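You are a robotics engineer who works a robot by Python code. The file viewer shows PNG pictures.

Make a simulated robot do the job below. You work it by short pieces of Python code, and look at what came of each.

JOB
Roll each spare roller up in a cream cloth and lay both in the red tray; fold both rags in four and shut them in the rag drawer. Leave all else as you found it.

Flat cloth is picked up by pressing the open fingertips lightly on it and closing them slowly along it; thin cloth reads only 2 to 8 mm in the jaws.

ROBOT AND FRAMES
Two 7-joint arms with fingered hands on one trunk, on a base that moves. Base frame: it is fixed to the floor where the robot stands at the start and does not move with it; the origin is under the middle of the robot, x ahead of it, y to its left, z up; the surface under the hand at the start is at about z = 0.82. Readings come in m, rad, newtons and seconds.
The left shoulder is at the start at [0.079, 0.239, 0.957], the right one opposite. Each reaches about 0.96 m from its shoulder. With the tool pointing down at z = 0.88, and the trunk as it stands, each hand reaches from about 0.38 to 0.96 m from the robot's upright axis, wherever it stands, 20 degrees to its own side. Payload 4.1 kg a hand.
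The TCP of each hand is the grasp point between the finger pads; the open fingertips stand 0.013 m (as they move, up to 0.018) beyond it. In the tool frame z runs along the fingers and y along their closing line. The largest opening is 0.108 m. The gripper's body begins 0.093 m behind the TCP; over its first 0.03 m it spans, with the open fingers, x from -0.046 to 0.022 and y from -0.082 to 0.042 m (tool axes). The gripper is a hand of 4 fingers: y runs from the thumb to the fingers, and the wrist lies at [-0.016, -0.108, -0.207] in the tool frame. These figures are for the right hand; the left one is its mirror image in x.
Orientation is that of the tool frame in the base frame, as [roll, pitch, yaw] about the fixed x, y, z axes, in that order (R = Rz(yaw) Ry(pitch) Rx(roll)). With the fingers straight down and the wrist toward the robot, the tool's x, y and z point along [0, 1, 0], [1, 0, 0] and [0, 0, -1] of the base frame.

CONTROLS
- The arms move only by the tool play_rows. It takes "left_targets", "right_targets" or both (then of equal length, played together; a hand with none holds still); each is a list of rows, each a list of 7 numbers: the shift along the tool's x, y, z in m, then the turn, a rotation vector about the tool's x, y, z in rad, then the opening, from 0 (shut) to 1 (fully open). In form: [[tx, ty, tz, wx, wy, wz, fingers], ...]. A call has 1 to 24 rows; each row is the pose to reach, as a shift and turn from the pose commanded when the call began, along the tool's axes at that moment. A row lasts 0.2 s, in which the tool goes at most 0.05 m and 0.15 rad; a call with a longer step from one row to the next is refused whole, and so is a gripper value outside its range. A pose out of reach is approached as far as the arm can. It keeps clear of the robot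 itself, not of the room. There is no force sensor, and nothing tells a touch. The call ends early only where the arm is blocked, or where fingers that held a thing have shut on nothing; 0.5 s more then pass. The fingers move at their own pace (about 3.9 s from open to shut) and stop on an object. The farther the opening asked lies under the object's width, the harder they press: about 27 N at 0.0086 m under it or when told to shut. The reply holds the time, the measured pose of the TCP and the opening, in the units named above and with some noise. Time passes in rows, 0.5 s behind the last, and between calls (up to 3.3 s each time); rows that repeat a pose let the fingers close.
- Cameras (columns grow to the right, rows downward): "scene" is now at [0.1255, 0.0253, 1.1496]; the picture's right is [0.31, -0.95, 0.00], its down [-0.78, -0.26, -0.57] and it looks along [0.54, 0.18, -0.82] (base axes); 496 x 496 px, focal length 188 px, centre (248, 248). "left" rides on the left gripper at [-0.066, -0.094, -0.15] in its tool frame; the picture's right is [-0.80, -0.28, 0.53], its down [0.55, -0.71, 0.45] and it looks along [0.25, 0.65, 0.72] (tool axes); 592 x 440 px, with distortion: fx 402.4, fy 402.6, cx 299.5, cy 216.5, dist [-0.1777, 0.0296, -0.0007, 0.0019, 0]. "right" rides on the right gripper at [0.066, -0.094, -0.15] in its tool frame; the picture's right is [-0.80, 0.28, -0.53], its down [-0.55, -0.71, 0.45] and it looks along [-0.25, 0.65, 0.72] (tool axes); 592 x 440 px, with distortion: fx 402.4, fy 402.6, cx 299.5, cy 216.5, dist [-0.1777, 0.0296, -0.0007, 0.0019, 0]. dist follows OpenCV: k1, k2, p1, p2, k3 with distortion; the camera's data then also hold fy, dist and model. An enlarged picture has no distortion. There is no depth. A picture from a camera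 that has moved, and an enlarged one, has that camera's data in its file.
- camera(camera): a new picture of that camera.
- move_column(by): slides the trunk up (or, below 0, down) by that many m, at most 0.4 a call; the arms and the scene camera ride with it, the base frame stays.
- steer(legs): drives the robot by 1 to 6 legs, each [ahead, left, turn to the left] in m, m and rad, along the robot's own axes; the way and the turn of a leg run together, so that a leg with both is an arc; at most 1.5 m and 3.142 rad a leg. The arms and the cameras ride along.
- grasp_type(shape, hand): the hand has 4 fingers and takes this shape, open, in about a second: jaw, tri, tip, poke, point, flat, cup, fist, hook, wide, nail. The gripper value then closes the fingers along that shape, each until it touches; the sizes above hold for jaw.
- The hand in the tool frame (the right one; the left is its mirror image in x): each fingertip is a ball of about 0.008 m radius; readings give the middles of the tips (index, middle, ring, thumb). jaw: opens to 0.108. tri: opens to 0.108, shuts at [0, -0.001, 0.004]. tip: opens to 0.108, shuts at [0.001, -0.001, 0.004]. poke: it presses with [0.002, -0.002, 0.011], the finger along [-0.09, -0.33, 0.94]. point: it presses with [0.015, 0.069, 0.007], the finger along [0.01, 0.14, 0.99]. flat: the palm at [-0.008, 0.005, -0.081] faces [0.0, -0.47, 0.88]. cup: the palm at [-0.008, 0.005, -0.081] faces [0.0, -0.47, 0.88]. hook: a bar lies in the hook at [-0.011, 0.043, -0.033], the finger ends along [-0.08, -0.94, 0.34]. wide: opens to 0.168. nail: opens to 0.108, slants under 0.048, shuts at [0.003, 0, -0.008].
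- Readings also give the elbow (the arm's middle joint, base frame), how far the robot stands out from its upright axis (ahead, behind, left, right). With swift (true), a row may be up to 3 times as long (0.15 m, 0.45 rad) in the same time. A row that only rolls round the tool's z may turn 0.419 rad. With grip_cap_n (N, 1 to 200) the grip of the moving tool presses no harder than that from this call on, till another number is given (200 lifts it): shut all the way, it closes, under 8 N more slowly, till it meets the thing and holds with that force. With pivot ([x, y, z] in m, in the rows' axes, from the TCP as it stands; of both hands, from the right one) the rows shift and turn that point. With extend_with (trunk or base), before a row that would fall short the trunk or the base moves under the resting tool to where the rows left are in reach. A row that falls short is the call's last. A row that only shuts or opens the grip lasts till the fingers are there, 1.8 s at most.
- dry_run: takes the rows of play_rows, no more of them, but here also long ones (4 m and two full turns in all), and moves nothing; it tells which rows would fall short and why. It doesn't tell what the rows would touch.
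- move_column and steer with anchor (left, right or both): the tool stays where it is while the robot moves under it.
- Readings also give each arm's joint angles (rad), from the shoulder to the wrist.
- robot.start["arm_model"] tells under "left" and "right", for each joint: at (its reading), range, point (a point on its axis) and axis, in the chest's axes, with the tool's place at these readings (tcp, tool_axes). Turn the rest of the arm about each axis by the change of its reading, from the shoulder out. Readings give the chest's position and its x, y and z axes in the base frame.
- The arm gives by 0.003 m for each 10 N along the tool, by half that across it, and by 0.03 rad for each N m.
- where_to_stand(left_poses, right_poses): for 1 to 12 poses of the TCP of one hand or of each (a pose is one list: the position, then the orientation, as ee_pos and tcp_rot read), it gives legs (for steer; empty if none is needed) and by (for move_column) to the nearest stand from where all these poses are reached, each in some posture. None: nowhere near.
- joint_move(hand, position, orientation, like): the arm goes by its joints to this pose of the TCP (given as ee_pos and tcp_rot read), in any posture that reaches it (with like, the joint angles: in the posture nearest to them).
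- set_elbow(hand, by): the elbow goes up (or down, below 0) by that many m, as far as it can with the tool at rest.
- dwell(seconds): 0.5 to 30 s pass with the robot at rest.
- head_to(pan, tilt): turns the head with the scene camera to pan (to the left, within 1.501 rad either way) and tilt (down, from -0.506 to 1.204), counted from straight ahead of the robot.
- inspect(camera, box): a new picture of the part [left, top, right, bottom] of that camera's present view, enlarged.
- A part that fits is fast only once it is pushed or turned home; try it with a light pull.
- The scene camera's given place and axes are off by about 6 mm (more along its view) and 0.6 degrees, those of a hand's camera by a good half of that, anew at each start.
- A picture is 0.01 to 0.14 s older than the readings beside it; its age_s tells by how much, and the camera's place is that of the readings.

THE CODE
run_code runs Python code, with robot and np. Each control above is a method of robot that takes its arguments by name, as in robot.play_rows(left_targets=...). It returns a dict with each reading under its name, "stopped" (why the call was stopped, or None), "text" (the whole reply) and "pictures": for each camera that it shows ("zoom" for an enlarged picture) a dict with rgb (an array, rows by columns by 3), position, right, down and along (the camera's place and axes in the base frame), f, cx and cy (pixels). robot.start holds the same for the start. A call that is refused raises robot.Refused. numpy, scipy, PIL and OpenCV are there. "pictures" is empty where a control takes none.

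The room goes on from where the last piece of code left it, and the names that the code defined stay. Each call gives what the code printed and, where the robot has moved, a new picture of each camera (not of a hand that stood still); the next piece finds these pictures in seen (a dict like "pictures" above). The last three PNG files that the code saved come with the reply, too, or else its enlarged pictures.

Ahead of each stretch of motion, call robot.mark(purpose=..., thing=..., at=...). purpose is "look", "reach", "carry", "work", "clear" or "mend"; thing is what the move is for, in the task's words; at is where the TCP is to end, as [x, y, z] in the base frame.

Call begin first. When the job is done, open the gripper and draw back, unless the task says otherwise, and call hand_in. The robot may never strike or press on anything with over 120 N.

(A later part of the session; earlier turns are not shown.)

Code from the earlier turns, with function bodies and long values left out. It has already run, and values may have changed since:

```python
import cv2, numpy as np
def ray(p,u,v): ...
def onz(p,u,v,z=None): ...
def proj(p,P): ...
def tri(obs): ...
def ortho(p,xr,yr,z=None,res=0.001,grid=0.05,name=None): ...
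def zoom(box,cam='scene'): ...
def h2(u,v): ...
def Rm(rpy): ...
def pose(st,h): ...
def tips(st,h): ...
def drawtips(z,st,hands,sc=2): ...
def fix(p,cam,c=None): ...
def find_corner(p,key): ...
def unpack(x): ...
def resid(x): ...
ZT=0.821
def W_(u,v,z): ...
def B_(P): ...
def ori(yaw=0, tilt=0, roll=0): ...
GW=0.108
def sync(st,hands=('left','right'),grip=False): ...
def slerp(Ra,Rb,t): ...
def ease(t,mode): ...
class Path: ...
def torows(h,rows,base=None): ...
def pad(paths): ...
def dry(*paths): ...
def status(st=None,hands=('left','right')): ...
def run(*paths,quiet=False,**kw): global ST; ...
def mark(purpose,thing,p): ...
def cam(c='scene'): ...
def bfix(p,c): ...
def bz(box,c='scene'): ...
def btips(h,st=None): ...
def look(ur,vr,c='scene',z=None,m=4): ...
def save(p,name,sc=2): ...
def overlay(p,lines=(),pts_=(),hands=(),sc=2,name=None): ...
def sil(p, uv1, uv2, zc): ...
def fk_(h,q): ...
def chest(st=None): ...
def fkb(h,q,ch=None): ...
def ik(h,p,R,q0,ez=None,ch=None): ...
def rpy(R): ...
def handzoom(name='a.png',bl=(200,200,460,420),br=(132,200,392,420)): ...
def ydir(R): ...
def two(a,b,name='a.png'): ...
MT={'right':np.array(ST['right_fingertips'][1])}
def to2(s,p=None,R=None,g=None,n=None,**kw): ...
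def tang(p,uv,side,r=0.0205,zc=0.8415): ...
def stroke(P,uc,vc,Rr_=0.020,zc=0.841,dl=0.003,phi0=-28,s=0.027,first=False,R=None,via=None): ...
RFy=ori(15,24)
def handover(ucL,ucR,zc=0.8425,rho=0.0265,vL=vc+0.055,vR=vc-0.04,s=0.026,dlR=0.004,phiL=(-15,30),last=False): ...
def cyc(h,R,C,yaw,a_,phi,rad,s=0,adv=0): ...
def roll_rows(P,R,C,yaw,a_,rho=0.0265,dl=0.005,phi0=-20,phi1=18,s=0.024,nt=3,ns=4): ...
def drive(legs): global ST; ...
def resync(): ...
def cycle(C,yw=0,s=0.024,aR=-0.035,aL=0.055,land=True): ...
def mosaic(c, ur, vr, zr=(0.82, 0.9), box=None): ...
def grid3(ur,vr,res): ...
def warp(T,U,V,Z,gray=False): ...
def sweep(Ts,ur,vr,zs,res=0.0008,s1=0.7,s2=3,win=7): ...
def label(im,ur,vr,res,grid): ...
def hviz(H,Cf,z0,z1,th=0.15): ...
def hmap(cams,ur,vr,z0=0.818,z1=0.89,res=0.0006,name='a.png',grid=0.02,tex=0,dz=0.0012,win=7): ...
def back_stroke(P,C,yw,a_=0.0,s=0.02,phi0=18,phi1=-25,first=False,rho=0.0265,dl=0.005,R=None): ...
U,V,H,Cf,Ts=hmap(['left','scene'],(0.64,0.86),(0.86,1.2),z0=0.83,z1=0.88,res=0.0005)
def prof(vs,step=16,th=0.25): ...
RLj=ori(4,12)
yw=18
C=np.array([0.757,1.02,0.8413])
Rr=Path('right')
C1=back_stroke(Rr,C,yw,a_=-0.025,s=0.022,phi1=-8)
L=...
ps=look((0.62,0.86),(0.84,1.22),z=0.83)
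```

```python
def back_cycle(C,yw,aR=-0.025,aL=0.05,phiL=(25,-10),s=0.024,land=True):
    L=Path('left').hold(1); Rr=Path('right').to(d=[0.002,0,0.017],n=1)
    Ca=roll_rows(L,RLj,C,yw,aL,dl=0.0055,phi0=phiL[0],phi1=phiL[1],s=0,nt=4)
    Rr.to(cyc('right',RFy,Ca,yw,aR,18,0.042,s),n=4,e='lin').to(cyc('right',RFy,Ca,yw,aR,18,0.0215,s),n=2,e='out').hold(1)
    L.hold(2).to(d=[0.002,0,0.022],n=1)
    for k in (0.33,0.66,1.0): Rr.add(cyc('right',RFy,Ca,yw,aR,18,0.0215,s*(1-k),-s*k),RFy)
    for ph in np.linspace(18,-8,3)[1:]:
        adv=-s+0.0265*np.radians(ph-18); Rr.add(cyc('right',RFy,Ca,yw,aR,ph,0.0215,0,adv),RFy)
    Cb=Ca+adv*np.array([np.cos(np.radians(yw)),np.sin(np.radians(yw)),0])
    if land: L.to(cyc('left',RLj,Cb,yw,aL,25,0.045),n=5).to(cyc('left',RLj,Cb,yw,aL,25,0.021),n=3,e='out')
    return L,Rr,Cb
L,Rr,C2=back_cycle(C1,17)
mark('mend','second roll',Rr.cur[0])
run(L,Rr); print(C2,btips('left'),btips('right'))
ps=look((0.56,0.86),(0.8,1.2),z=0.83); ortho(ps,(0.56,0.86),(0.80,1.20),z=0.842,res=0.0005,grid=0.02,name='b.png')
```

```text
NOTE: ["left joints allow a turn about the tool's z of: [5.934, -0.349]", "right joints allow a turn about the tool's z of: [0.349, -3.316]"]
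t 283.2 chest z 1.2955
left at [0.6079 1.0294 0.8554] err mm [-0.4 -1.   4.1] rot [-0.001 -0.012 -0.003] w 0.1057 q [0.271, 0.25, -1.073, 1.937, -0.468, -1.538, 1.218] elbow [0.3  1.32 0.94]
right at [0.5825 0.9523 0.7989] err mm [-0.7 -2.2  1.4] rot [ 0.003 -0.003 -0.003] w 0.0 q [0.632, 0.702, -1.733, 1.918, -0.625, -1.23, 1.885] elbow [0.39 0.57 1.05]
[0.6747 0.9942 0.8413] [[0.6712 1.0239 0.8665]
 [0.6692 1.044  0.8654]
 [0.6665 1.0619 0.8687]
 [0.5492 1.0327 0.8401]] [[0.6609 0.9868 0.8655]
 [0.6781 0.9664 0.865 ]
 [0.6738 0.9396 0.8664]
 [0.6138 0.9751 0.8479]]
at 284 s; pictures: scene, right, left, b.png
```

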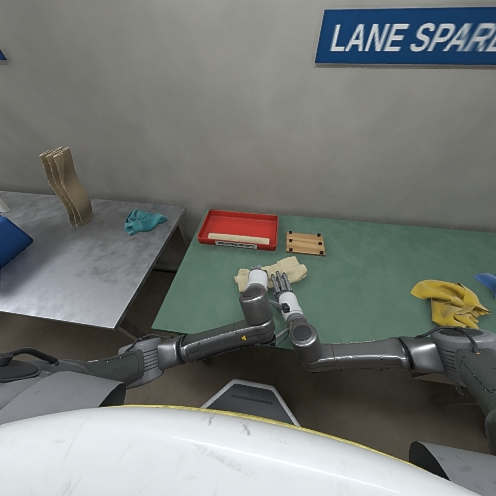

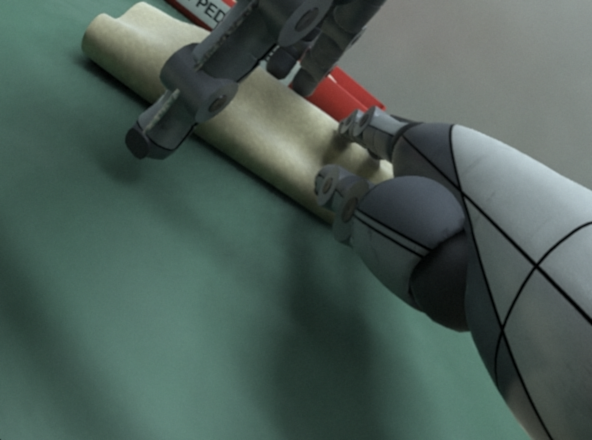

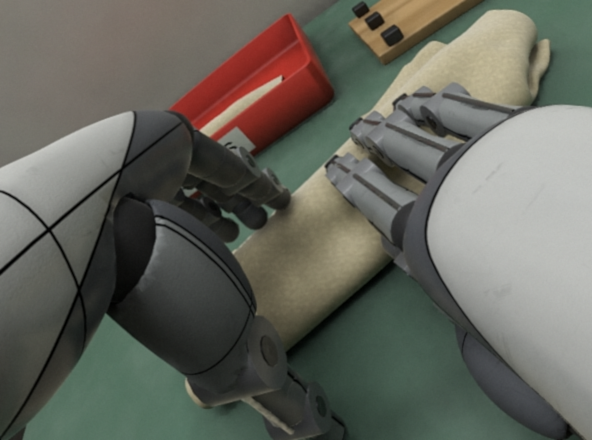

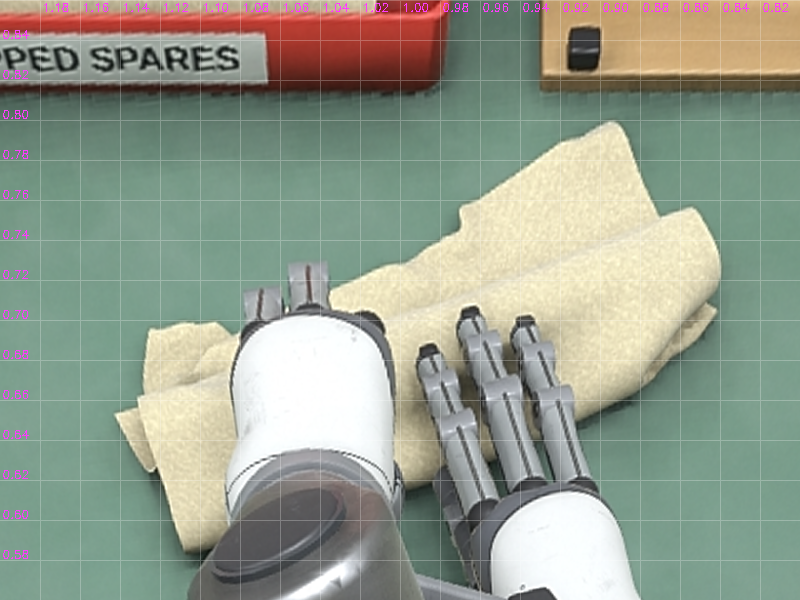

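```python
L,Rr,C3=back_cycle(C2,17,land=False)
mark('mend','second roll',Rr.cur[0])
L.to([0.56,1.15,0.93],ori(-15,8),n=5)
dry(L,Rr); run(L,Rr); print(C3,btips('left'),btips('right'))
ps=look((0.52,0.86),(0.8,1.2),z=0.83); ortho(ps,(0.52,0.84),(0.78,1.20),z=0.842,res=0.0005,grid=0.02,name='b.png'); save(cam('left'),'a.png')
```

```text
13 rows; every row is in reach
left fingertips at the last pose, as now bent (base frame): [[0.685, 1.086, 0.937], [0.69, 1.104, 0.935], [0.695, 1.121, 0.939], [0.574, 1.139, 0.92]]
right fingertips at the last pose, as now bent (base frame): [[0.67, 0.934, 0.864], [0.686, 0.912, 0.864], [0.68, 0.887, 0.865], [0.622, 0.926, 0.847]]
NOTE: ["left joints allow a turn about the tool's z of: [5.411, -1.222]", "right joints allow a turn about the tool's z of: [2.094, -4.014]"]
t 287.6 chest z 1.295
left at [0.5594 1.1504 0.9306] err mm [-0.6  0.4  0.6] rot [-0.004  0.003 -0.003] w 0.1057 q [0.197, 0.675, -0.901, 2.454, -0.042, -1.468, 0.925] elbow [0.27 1.47 0.99]
right at [0.5332 0.9391 0.7978] err mm [-0.  -0.2  0.3] rot [ 0.002  0.001 -0.003] w 0.1037 q [0.56, 0.738, -1.773, 1.997, -0.714, -1.295, 1.881] elbow [0.37 0.56 1.04]
[0.6248 0.979  0.8413] [[0.6133 1.1275 0.9335]
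 [0.622  1.1434 0.934 ]
 [0.6263 1.1619 0.9387]
 [0.5039 1.173  0.9202]] [[0.6112 0.9727 0.8649]
 [0.6299 0.9522 0.8636]
 [0.6251 0.9258 0.8646]
 [0.5647 0.9619 0.8467]]
at 288 s; pictures: scene, right, left, b.png, a.png
```

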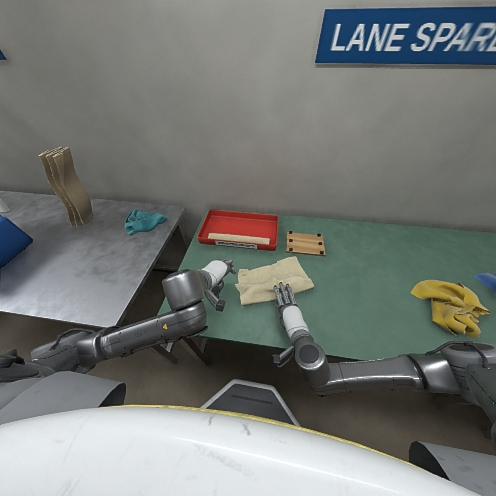

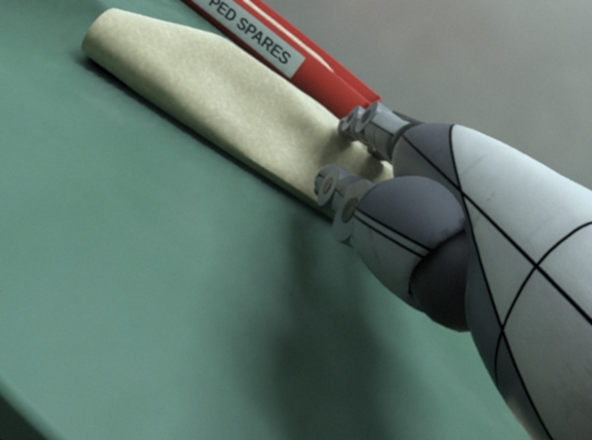

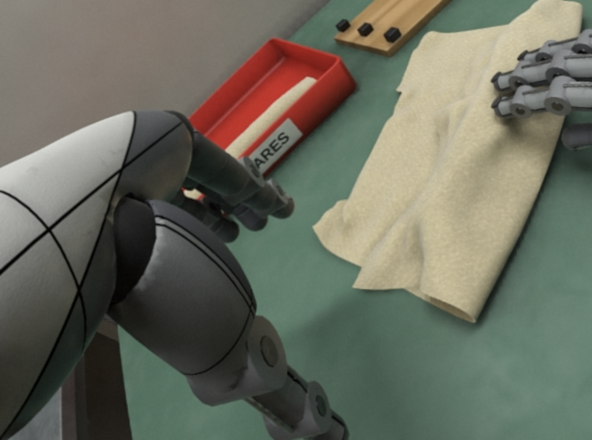

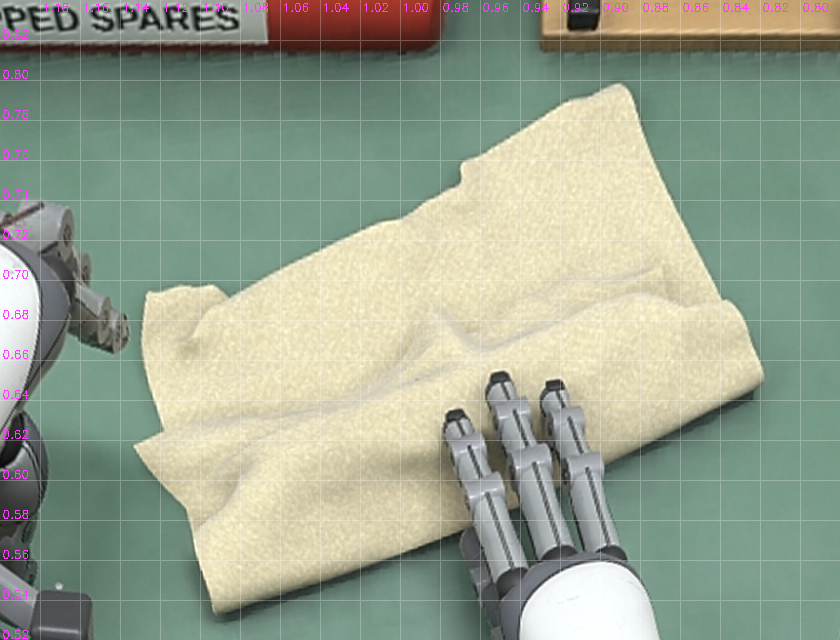

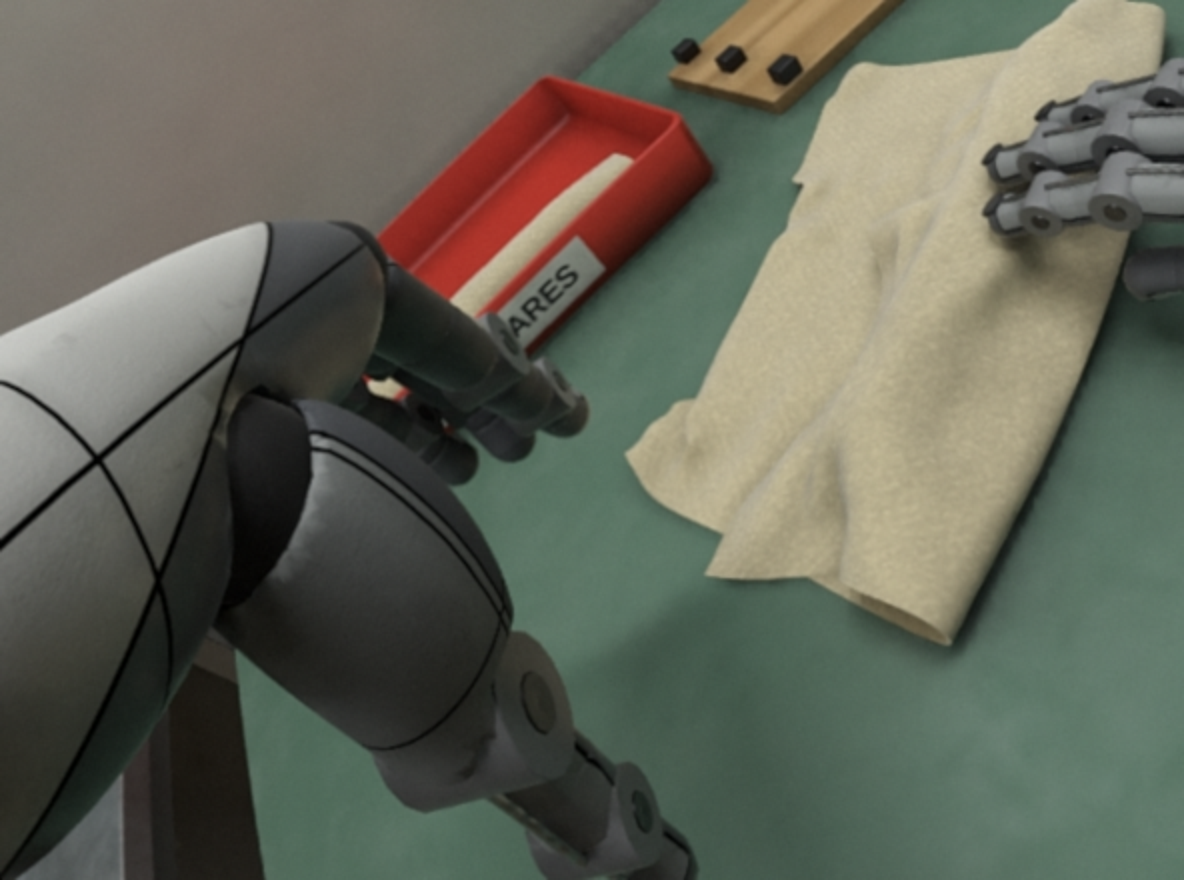

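```python
import inspect as _i
status()
p=look((0.48,0.9),(0.75,1.2),'scene',0.84)
save(p,'a.png',1)
print(MT,)
```

```text
left at [0.5594 1.1504 0.9306] err mm [-0.6  0.4  0.6] rot [-0.004  0.003 -0.003] w 0.1057 q [0.197, 0.675, -0.901, 2.454, -0.042, -1.468, 0.925] elbow [0.27 1.47 0.99]
right at [0.5332 0.9391 0.7978] err mm [-0.  -0.2  0.3] rot [ 0.002  0.001 -0.003] w 0.1037 q [0.56, 0.738, -1.773, 1.997, -0.714, -1.295, 1.881] elbow [0.37 0.56 1.04]
{'right': array([-0.0104,  0.1147, -0.0202]), 'left': array([0.01  , 0.0617, 0.0039])}
at 289 s; pictures: a.png
```

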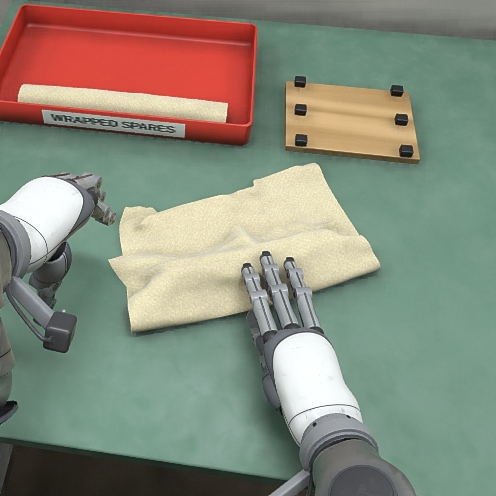

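```python
p=look((0.5,0.84),(0.78,1.17),'scene',0.84)
save(p,'a.png',2)
ortho(p,(0.48,0.88),(0.76,1.2),z=0.823,res=0.0005,grid=0.05,name='b.png')
pl=cam('left');pr=cam('right')
two(pl,pr,'c.png')
import dis
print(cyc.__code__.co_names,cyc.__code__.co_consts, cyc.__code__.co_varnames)
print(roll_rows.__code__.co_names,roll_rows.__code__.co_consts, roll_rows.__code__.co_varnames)
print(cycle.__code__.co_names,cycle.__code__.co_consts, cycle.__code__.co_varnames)
```

```text
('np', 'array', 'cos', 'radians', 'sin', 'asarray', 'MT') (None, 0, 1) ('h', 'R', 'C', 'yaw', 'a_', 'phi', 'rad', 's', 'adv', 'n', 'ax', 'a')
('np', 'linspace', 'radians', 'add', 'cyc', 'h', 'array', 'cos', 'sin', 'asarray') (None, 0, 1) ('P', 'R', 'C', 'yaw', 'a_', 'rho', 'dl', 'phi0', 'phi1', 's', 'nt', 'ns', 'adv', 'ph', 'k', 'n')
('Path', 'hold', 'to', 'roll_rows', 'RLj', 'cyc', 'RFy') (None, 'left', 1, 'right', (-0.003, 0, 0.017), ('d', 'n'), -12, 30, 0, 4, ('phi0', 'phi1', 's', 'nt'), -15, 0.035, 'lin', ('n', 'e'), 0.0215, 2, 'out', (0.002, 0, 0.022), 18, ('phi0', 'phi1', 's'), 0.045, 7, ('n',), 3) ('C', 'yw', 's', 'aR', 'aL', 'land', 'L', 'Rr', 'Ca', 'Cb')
at 289 s; pictures: a.png, b.png, c.png
```

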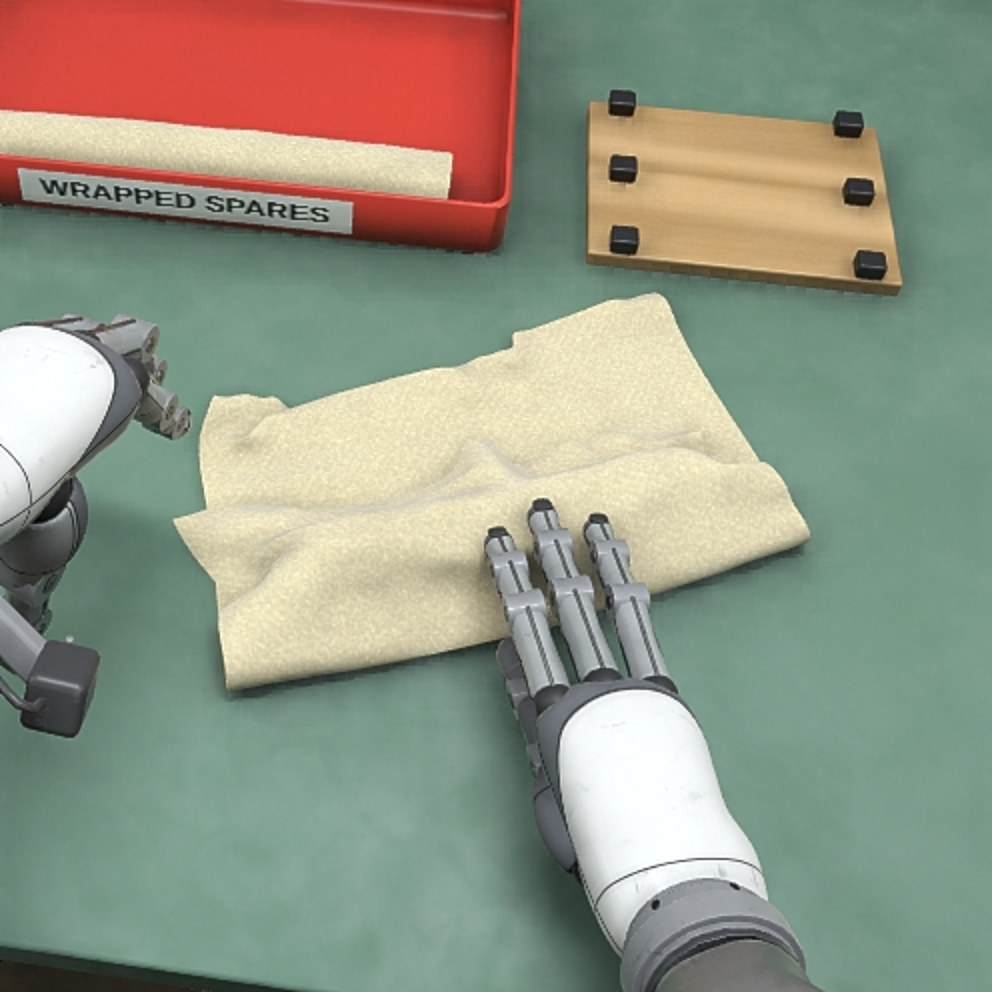

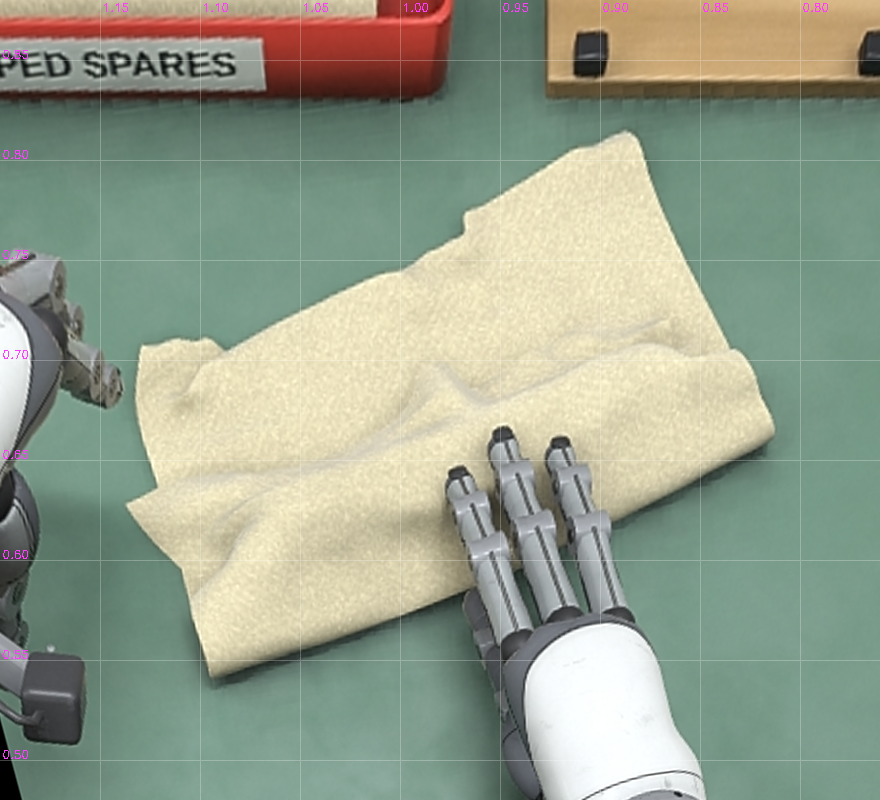

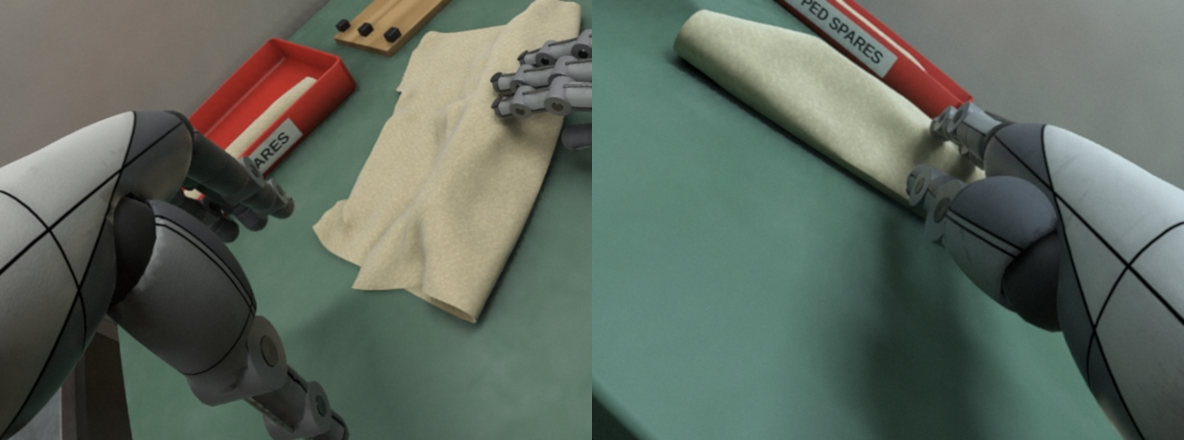

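```python
C=np.array([0.63,0.975,0.841])
for ph,rad,s,adv in [(0,0.0265,0,0),(30,0.0265,0,0),(0,0.0265,0.02,0),(0,0.0265,0,0.02)]:
    q=cyc('right',RFy,C,20,-0.035,ph,rad,s,adv)
    print(ph,rad,s,adv,np.round(q+RFy@MT['right']-C,4))
print(np.round(RFy,3),np.round(ori(15,24),3),np.round(RLj,3))
print(btips('left'),btips('right'))
dis.dis(roll_rows)
dis.dis(cycle)
```

```text
7 (add + NULL|self)
              LOAD_GLOBAL              9 (cyc + NULL)
              LOAD_FAST                0 (P)
              LOAD_ATTR               10 (h)
              LOAD_FAST_LOAD_FAST     18 (R, C)
              LOAD_FAST_LOAD_FAST     52 (yaw, a_)
              LOAD_FAST_LOAD_FAST    133 (phi1, rho)
              LOAD_FAST                6 (dl)
              BINARY_OP               10 (-)
              LOAD_FAST_LOAD_FAST    158 (s, k)
              BINARY_OP                5 (*)
              LOAD_FAST_LOAD_FAST    201 (adv, s)
              LOAD_FAST               14 (k)
              BINARY_OP                5 (*)
              BINARY_OP                0 (+)
              CALL                     9
              LOAD_FAST                1 (R)
              CALL                     2
              POP_TOP
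              JUMP_BACKWARD           56 (to L3)
      L4:     END_FOR
              POP_TOP

 11   L5:     LOAD_GLOBAL              0 (np)
              LOAD_ATTR               13 (array + NULL|self)
              LOAD_GLOBAL              0 (np)
              LOAD_ATTR               15 (cos + NULL|self)
              LOAD_GLOBAL              0 (np)
              LOAD_ATTR                5 (radians + NULL|self)
              LOAD_FAST                3 (yaw)
              CALL                     1
              CALL                     1
              LOAD_GLOBAL              0 (np)
              LOAD_ATTR               17 (sin + NULL|self)
              LOAD_GLOBAL              0 (np)
              LOAD_ATTR                5 (radians + NULL|self)
              LOAD_FAST                3 (yaw)
              CALL                     1
              CALL                     1
              LOAD_CONST               1 (0)
              BUILD_LIST               3
              CALL                     1
              STORE_FAST              15 (n)

 12           LOAD_GLOBAL              0 (np)
              LOAD_ATTR               19 (asarray + NULL|self)
              LOAD_FAST                2 (C)
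              CALL                     1
              LOAD_FAST_LOAD_FAST    252 (n, adv)
              LOAD_FAST                9 (s)
              BINARY_OP                0 (+)
              BINARY_OP                5 (*)
              BINARY_OP                0 (+)
              RETURN_VALUE
  2           RESUME                   0

  3           LOAD_GLOBAL              1 (Path + NULL)
              LOAD_CONST               1 ('left')
              CALL                     1
              LOAD_ATTR                3 (hold + NULL|self)
              LOAD_CONST               2 (1)
              CALL                     1
              STORE_FAST               6 (L)
              LOAD_GLOBAL              1 (Path + NULL)
              LOAD_CONST               3 ('right')
              CALL                     1
              LOAD_ATTR                5 (to + NULL|self)
              BUILD_LIST               0
              LOAD_CONST               4 ((-0.003, 0, 0.017))
              LIST_EXTEND              1
              LOAD_CONST               2 (1)
              LOAD_CONST               5 (('d', 'n'))
              CALL_KW                  2
              STORE_FAST               7 (Rr)

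  4           LOAD_GLOBAL              7 (roll_rows + NULL)
              LOAD_FAST                6 (L)
              LOAD_GLOBAL              8 (RLj)
              LOAD_FAST_LOAD_FAST      1 (C, yw)
              LOAD_FAST                4 (aL)
              LOAD_CONST               6 (-12)
              LOAD_CONST               7 (30)
              LOAD_CONST               8 (0)
              LOAD_CONST               9 (4)
              LOAD_CONST              10 (('phi0', 'phi1', 's', 'nt'))
              CALL_KW                  9
              STORE_FAST               8 (Ca)

  5           LOAD_FAST                7 (Rr)
              LOAD_ATTR                5 (to + NULL|self)
              LOAD_GLOBAL             11 (cyc + NULL)
              LOAD_CONST               3 ('right')
              LOAD_GLOBAL             12 (RFy)
              LOAD_FAST_LOAD_FAST    129 (Ca, yw)
              LOAD_FAST                3 (aR)
              LOAD_CONST              11 (-15)
              LOAD_CONST              12 (0.035)
              CALL                     7
              LOAD_CONST               9 (4)
              LOAD_CONST              13 ('lin')
              LOAD_CONST              14 (('n', 'e'))
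              CALL_KW                  3
              LOAD_ATTR                5 (to + NULL|self)
              LOAD_GLOBAL             11 (cyc + NULL)
              LOAD_CONST               3 ('right')
              LOAD_GLOBAL             12 (RFy)
              LOAD_FAST_LOAD_FAST    129 (Ca, yw)
              LOAD_FAST                3 (aR)
              LOAD_CONST              11 (-15)
              LOAD_CONST              15 (0.0215)
              CALL                     7
              LOAD_CONST              16 (2)
              LOAD_CONST              17 ('out')
              LOAD_CONST              14 (('n', 'e'))
              CALL_KW                  3
              LOAD_ATTR                3 (hold + NULL|self)
              LOAD_CONST               2 (1)
              CALL                     1
              POP_TOP

  6           LOAD_FAST                6 (L)
              LOAD_ATTR                3 (hold + NULL|self)
              LOAD_CONST              16 (2)
              CALL                     1
              LOAD_ATTR                5 (to + NULL|self)
              BUILD_LIST               0
              LOAD_CONST              18 ((0.002, 0, 0.022))
              LIST_EXTEND              1
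              LOAD_CONST               2 (1)
              LOAD_CONST               5 (('d', 'n'))
              CALL_KW                  2
              POP_TOP

  7           LOAD_GLOBAL              7 (roll_rows + NULL)
              LOAD_FAST                7 (Rr)
              LOAD_GLOBAL             12 (RFy)
              LOAD_FAST_LOAD_FAST    129 (Ca, yw)
              LOAD_FAST                3 (aR)
              LOAD_CONST              11 (-15)
              LOAD_CONST              19 (18)
              LOAD_FAST                2 (s)
              LOAD_CONST              20 (('phi0', 'phi1', 's'))
              CALL_KW                  8
              STORE_FAST               9 (Cb)

  8           LOAD_FAST                5 (land)
              TO_BOOL
              POP_JUMP_IF_FALSE       67 (to L1)
              LOAD_FAST                6 (L)
              LOAD_ATTR                5 (to + NULL|self)
              LOAD_GLOBAL             11 (cyc + NULL)
              LOAD_CONST               1 ('left')
              LOAD_GLOBAL              8 (RLj)
              LOAD_FAST_LOAD_FAST    145 (Cb, yw)
              LOAD_FAST                4 (aL)
              LOAD_CONST               6 (-12)
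              LOAD_CONST              21 (0.045)
              CALL                     7
              LOAD_CONST              22 (7)
              LOAD_CONST              23 (('n',))
              CALL_KW                  2
              LOAD_ATTR                5 (to + NULL|self)
              LOAD_GLOBAL             11 (cyc + NULL)
              LOAD_CONST               1 ('left')
              LOAD_GLOBAL              8 (RLj)
              LOAD_FAST_LOAD_FAST    145 (Cb, yw)
              LOAD_FAST                4 (aL)
              LOAD_CONST               6 (-12)
              LOAD_CONST              15 (0.0215)
              CALL                     7
              LOAD_CONST              24 (3)
              LOAD_CONST              17 ('out')
              LOAD_CONST              14 (('n', 'e'))
              CALL_KW                  3
              POP_TOP

  9   L1:     LOAD_FAST_LOAD_FAST    103 (L, Rr)
              LOAD_FAST                9 (Cb)
              BUILD_TUPLE              3
              RETURN_VALUE
at 289 s; pictures: none, as the robot has not moved
```

```python
C=np.array([0.63,0.975,0.841])
for ph,rad,s,adv in [(0,0.0265,0,0),(30,0.0265,0,0),(0,0.0265,0.02,0),(0,0.0265,0,0.02)]:
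    q=cyc('right',RFy,C,20,-0.035,ph,rad,s,adv)
    print(ph,rad,s,adv,np.round(q+RFy@MT['right']-C,4))
print(np.round(RFy,3),np.round(ori(15,24),3),np.round(RLj,3))
print(btips('left'),btips('right'))
P=Path('right'); C1=roll_rows(P,RFy,C,0,0.0,phi0=-18,phi1=18,s=0.026)
print(C1-C)
print([k for k in P.__dict__])
for r in P.rows if hasattr(P,'rows') else []:
    print(np.round(r[0]+RFy@MT['right']-C,4))
```

```text
0 0.0265 0 0 [ 0.012  -0.0329  0.0265]
30 0.0265 0 0 [ 0.0244 -0.0284  0.0229]
0 0.0265 0.02 0 [ 0.0308 -0.026   0.0265]
0 0.0265 0 0.02 [ 0.0308 -0.026   0.0265]
[[-0.259  0.882  0.393]
 [ 0.966  0.236  0.105]
 [ 0.     0.407 -0.914]] [[-0.259  0.882  0.393]
 [ 0.966  0.236  0.105]
 [ 0.     0.407 -0.914]] [[-0.07   0.976  0.207]
 [ 0.998  0.068  0.015]
 [ 0.     0.208 -0.978]]
[[0.6133 1.1275 0.9335]
 [0.622  1.1434 0.934 ]
 [0.6263 1.1619 0.9387]
 [0.5039 1.173  0.9202]] [[0.6112 0.9727 0.8649]
 [0.6299 0.9522 0.8636]
 [0.6251 0.9258 0.8646]
 [0.5647 0.9619 0.8467]]
[0.0427 0.     0.    ]
['h', 'rows', 'cur']
[0.0033 0.     0.0214]
[0.0133 0.     0.0214]
[0.0233 0.     0.0204]
[0.036  0.     0.0184]
[0.0487 0.     0.0164]
[0.0613 0.     0.0144]
[0.074  0.     0.0124]
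at 289 s; pictures: none, as the robot has not moved
```

```python
yw=20
n_=np.array([np.cos(np.radians(yw)),np.sin(np.radians(yw)),0]); ax_=np.array([-n_[1],n_[0],0])
C=np.array([0.63,0.975,0.841])
def ltip(R,tip,op):
    # TCP for left middle fingertip at tip, jaw opening op
    return np.asarray(tip)-R@np.array([0.010,op/2+0.008,0.004])
for yl in (20,14):
    R=ori(yl,4)
    t0=C+n_*0.034; t0[2]=0.846
    L=Path('left').to(ltip(R,t0+[0,0,0.04],0.08),R,0.08/GW).to(ltip(R,t0,0.08),R).to(ltip(R,t0-n_*0.045,0.08),R)
    print(yl,len(L.rows))
    Rr=Path('right').to(d=(0,-0.05,0.04))
    print(dry(L,Rr))
```

```text
20 11
11 rows; every row is in reach
left fingertips at the last pose, as now bent (base frame): [[0.692, 0.917, 0.847], [0.69, 0.936, 0.847], [0.685, 0.953, 0.852], [0.573, 0.898, 0.841]]
right fingertips at the last pose, as now bent (base frame): [[0.666, 0.884, 0.905], [0.683, 0.863, 0.904], [0.677, 0.837, 0.905], [0.619, 0.876, 0.887]]
{'stopped': None, 'text': 'every row is in reach\nleft fingertips at the last pose, as now bent (base frame): [[0.692, 0.917, 0.847], [0.69, 0.936, 0.847], [0.685, 0.953, 0.852], [0.573, 0.898, 0.841]]\nright fingertips at the last pose, as now bent (base frame): [[0.666, 0.884, 0.905], [0.683, 0.863, 0.904], [0.677, 0.837, 0.905], [0.619, 0.876, 0.887]]', 'every row is in reach': '', 'left fingertips at the last pose, as now bent (base frame)': [[0.692, 0.917, 0.847], [0.69, 0.936, 0.847], [0.685, 0.953, 0.852], [0.573, 0.898, 0.841]], 'right fingertips at the last pose, as now bent (base frame)': [[0.666, 0.884, 0.905], [0.683, 0.863, 0.904], [0.677, 0.837, 0.905], [0.619, 0.876, 0.887]], 'pictures': {}}
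14 11
11 rows; every row is in reach
left fingertips at the last pose, as now bent (base frame): [[0.69, 0.916, 0.847], [0.691, 0.934, 0.847], [0.687, 0.952, 0.852], [0.57, 0.909, 0.841]]
right fingertips at the last pose, as now bent (base frame): [[0.666, 0.884, 0.905], [0.683, 0.863, 0.904], [0.677, 0.837, 0.905], [0.619, 0.876, 0.887]]
{'stopped': None, 'text': 'every row is in reach\nleft fingertips at the last pose, as now bent (base frame): [[0.69, 0.916, 0.847], [0.691, 0.934, 0.847], [0.687, 0.952, 0.852], [0.57, 0.909, 0.841]]\nright fingertips at the last pose, as now bent (base frame): [[0.666, 0.884, 0.905], [0.683, 0.863, 0.904], [0.677, 0.837, 0.905], [0.619, 0.876, 0.887]]', 'every row is in reach': '', 'left fingertips at the last pose, as now bent (base frame)': [[0.69, 0.916, 0.847], [0.691, 0.934, 0.847], [0.687, 0.952, 0.852], [0.57, 0.909, 0.841]], 'right fingertips at the last pose, as now bent (base frame)': [[0.666, 0.884, 0.905], [0.683, 0.863, 0.904], [0.677, 0.837, 0.905], [0.619, 0.876, 0.887]], 'pictures': {}}
at 289 s; pictures: scene
```

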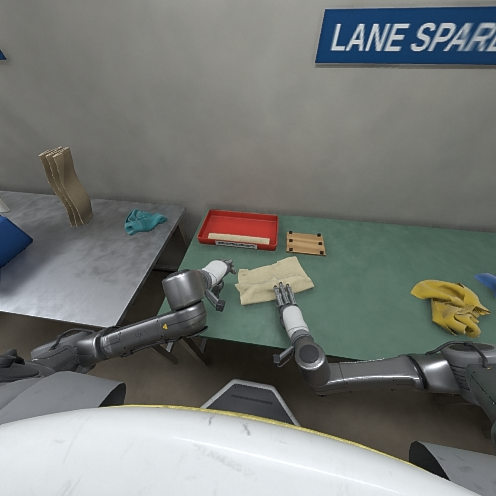

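```python
R=ori(17,4)
t0=C+n_*0.034; t0[2]=0.846
mark('reach','second roller',ltip(R,t0,0.08))
Rr=Path('right').to(d=(-0.003,0,0.018),n=2,e='in').to(d=(-0.01,-0.085,0.02),n=6,e='out')
L=Path('left').hold(1).to(ltip(R,t0+[0,0,0.04],0.08),R,0.08/GW,n=10)
run(L,Rr)
ps=look((0.5,0.84),(0.78,1.17),'scene',0.84)
save(ps,'a.png',2)
pl=cam('left');pr=cam('right')
two(pl,pr,'c.png')
U,V,H,Cf,Ts=hmap([ps,pl],(0.52,0.8),(0.8,1.16),name='b.png')
```

```text
NOTE: ["left joints allow a turn about the tool's z of: [5.236, -0.175]", "right joints allow a turn about the tool's z of: [0.698, -2.443]"]
t 292.1 chest z 1.2955
left at [0.618  0.9627 0.8879] err mm [-0.9 -0.3  1.3] rot [0.002 0.001 0.001] w 0.0789 q [0.429, -0.003, -1.026, 1.775, -0.368, -1.855, 1.321] elbow [0.35 1.21 0.95]
right at [0.5204 0.8536 0.836 ] err mm [ 0.2 -0.6  0.5] rot [ 0.002  0.002 -0.003] w 0.1037 q [0.555, 1.005, -1.787, 2.157, -0.792, -1.213, 1.941] elbow [0.34 0.48 1.11]
Traceback (most recent call last):
  File "code88", line 11, in <module>
    U,V,H,Cf,Ts=hmap([ps,pl],(0.52,0.8),(0.8,1.16),name='b.png')
                ~~~~^^^^^^^^^^^^^^^^^^^^^^^^^^^^^^^^^^^^^^^^^^^^
  File "code77", line 3, in hmap
    Ts=[mosaic(c,ur,vr,(z0,z1)) for c in cams]
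        ~~~~~~^^^^^^^^^^^^^^^^^
  File "code73", line 4, in mosaic
    p=cam(c); uv=proj(p,np.array([[u,v,z] for u in np.linspace(*ur,5) for v in np.linspace(*vr,5) for z in zr])); h,w=p['rgb'].shape[:2]
  File "code11", line 78, in cam
    return bfix(robot.camera(camera=c)['pictures'][c],c)
                ~~~~~~~~~~~~^^^^^^^^^^
Refused: Expecting value: line 1 column 200001 (char 200000)
at 292 s; pictures: scene, right, left, a.png, c.png
```

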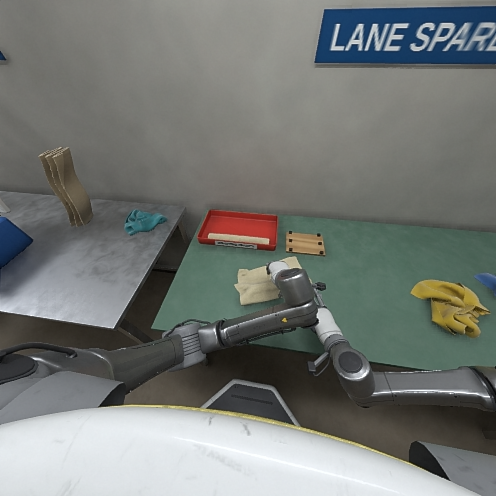

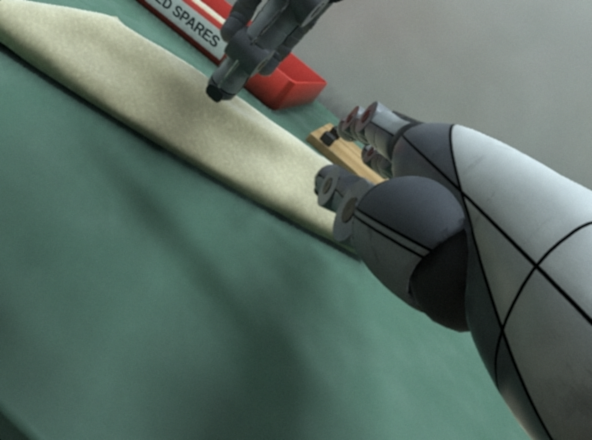

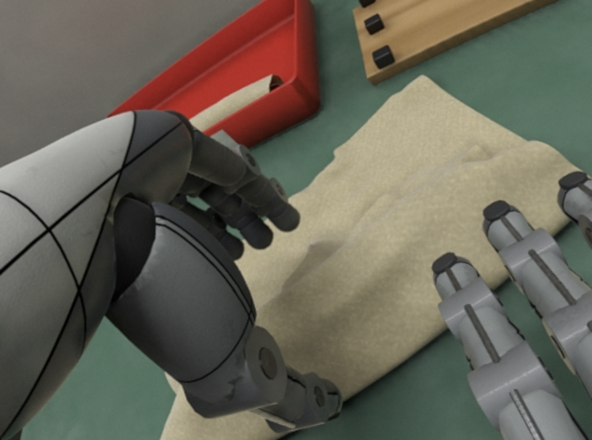

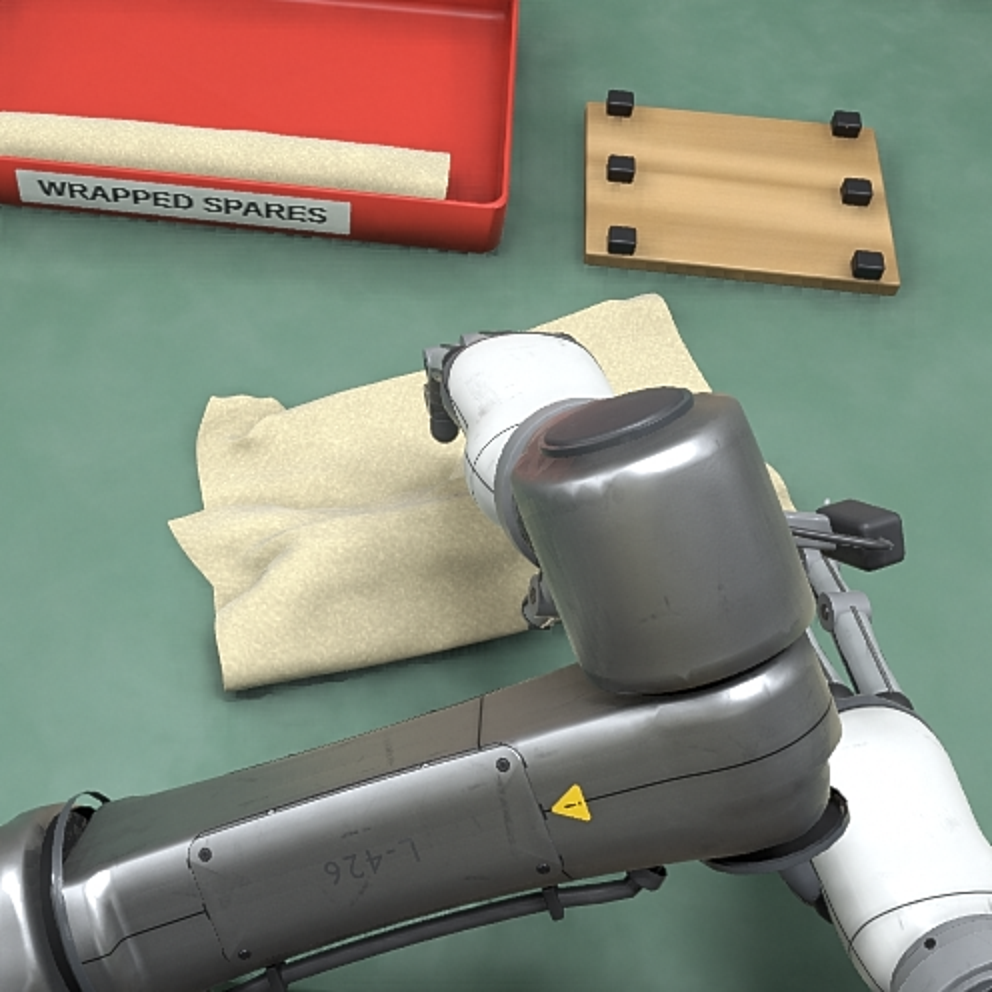

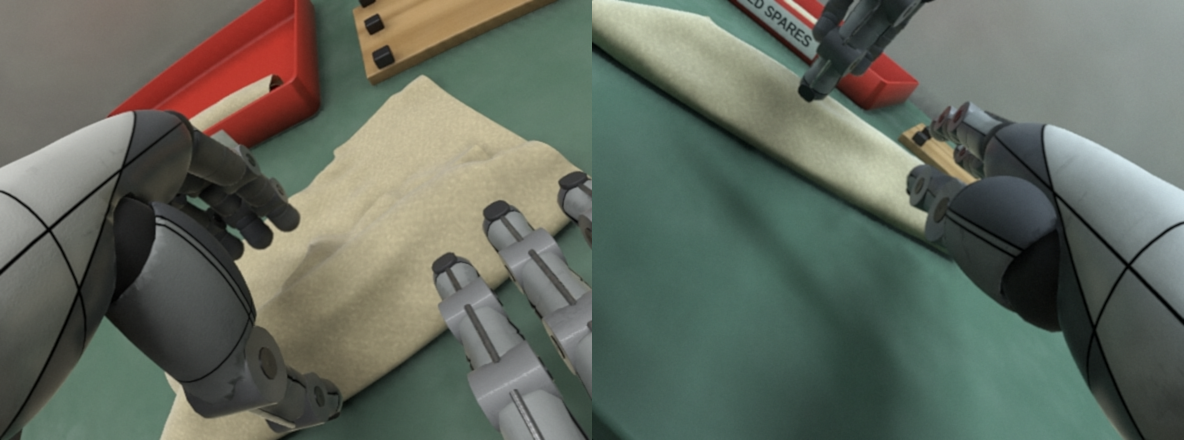

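```python
R=ori(17,4)
t0=C+n_*0.034; t0[2]=0.845
mark('work','second roller: take up the slack of the cloth',ltip(R,t0-n_*0.045,0.08))
L=Path('left').to(ltip(R,t0,0.08),R,n=4).to(ltip(R,t0-n_*0.045,0.08),R,n=8)
run(L)
ps=look((0.5,0.84),(0.78,1.17),'scene',0.84)
save(ps,'a.png',2)
pl=cam('left');pr=cam('right')
two(pl,pr,'c.png')
print(btips('left'))
```

```text
NOTE: ["left joints allow a turn about the tool's z of: [5.411, -0.175]"]
t 294.8 chest z 1.2957
left at [0.5759 0.9467 0.8469] err mm [-0.7 -0.9  1.3] rot [ 0.001 -0.002 -0.001] w 0.0792 q [0.337, -0.014, -1.124, 1.737, -0.442, -1.812, 1.401] elbow [0.31 1.21 0.94]
[[0.6252 0.9531 0.8459]
 [0.6189 0.9704 0.8464]
 [0.6148 0.9872 0.8502]
 [0.5297 0.9371 0.8413]]
at 295 s; pictures: scene, left, a.png, c.png
```

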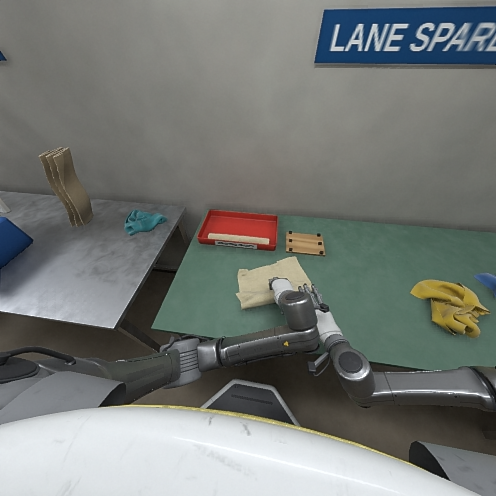

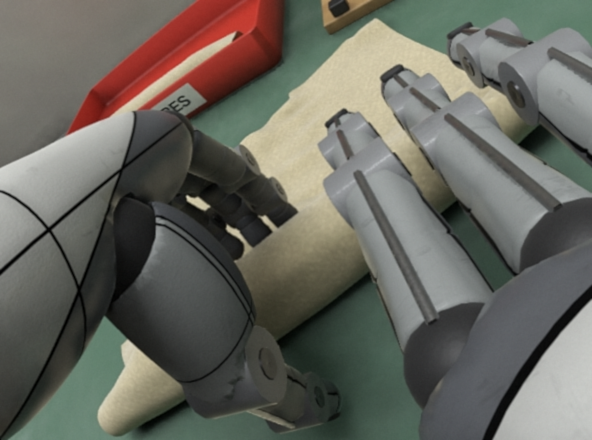

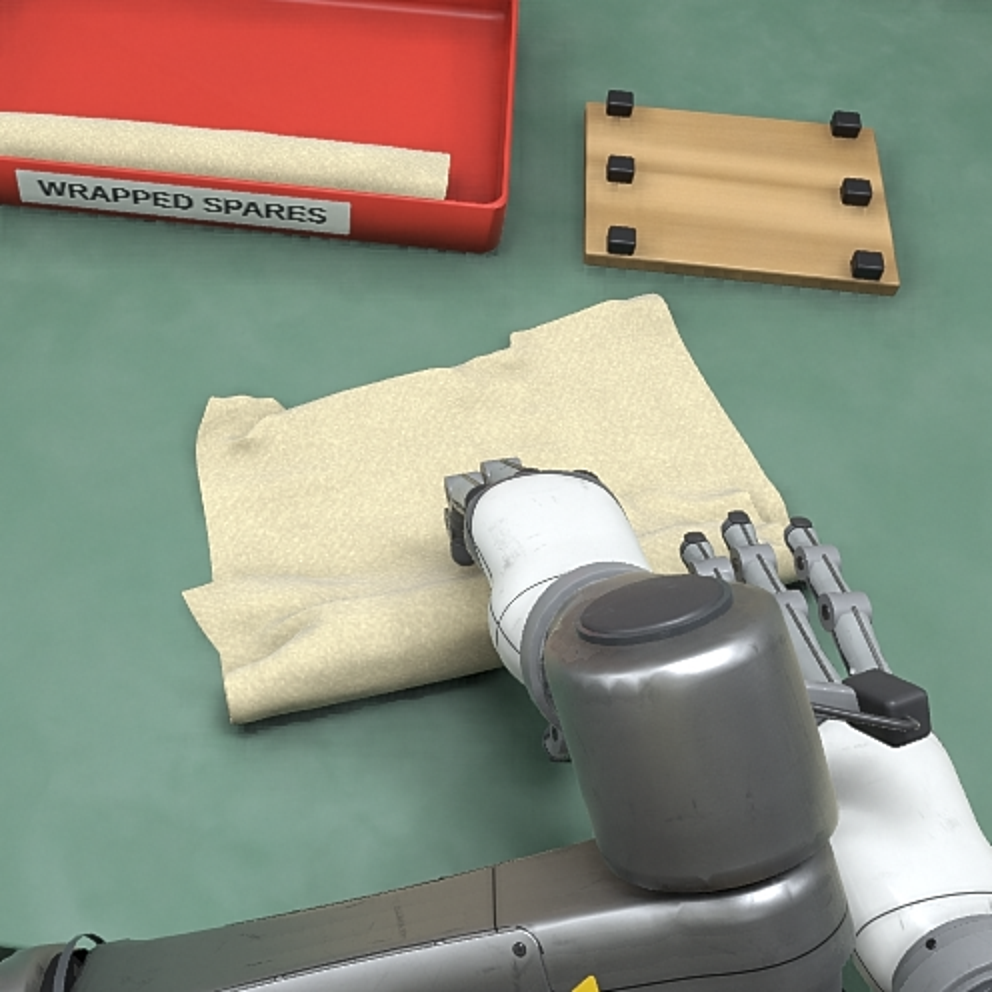

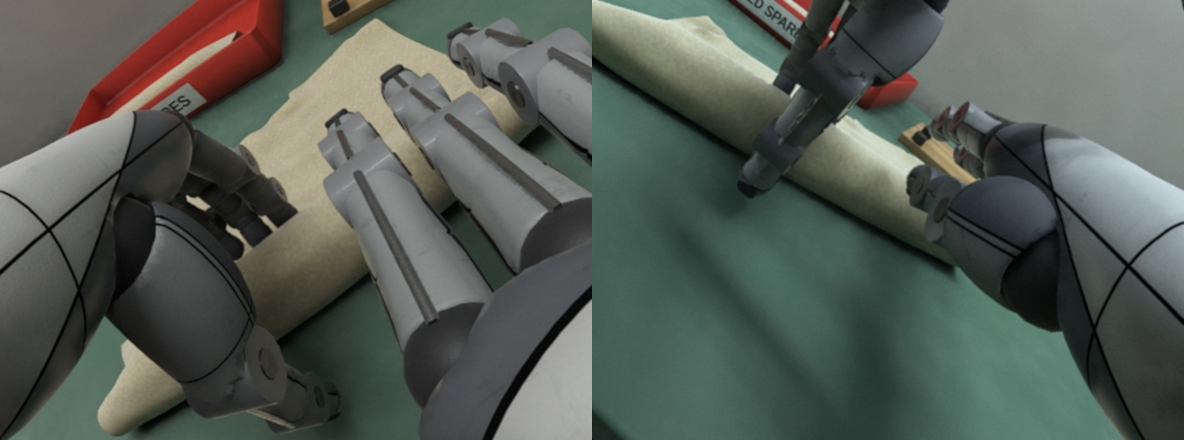

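```python
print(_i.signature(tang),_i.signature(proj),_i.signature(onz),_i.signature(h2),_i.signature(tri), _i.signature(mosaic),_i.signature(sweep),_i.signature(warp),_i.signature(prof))
C=np.array([0.6189,0.9704,0.841])-n_*0.0275
def cyl_lines(p,C,yw,r=0.0205,hl=0.15):
    n=np.array([np.cos(np.radians(yw)),np.sin(np.radians(yw)),0]); ax=np.array([-n[1],n[0],0])
    o=np.array(p['position'])-C; o=o-ax*(o@ax); d=np.linalg.norm(o); e1=o/d; e2=np.cross(ax,e1)
    out=[]
    for sg in (1,-1):
        t=r*(r/d*e1+sg*np.sqrt(1-(r/d)**2)*e2)
        out.append(np.array([C+t+ax*a for a in np.linspace(-hl,hl,13)]))
    return out
from PIL import Image, ImageDraw
def drawl(p,lines,name,sc=2,cols=('red','blue','lime','magenta','cyan')):
    im=Image.fromarray(np.asarray(p['rgb']).astype(np.uint8)); im=im.resize((im.width*sc,im.height*sc),Image.LANCZOS); d=ImageDraw.Draw(im)
    for i,l in enumerate(lines):
        uv=np.array(proj(p,np.array(l)))
        uv=(uv+0.5)*sc-0.5
        d.line([tuple(x) for x in uv],fill=cols[i%len(cols)],width=1)
    if name: im.save(name)
    return im
drawl(ps,cyl_lines(ps,C,20),'a.png')
drawl(pl,cyl_lines(pl,C,20),'b.png')
drawl(pr,cyl_lines(pr,C,20),'c.png')
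print(C)
```

```text
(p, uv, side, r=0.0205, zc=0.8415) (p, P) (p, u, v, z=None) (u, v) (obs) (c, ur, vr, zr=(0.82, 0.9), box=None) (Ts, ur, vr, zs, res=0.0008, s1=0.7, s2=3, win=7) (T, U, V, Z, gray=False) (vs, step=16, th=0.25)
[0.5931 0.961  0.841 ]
at 295 s; pictures: a.png, b.png, c.png
```

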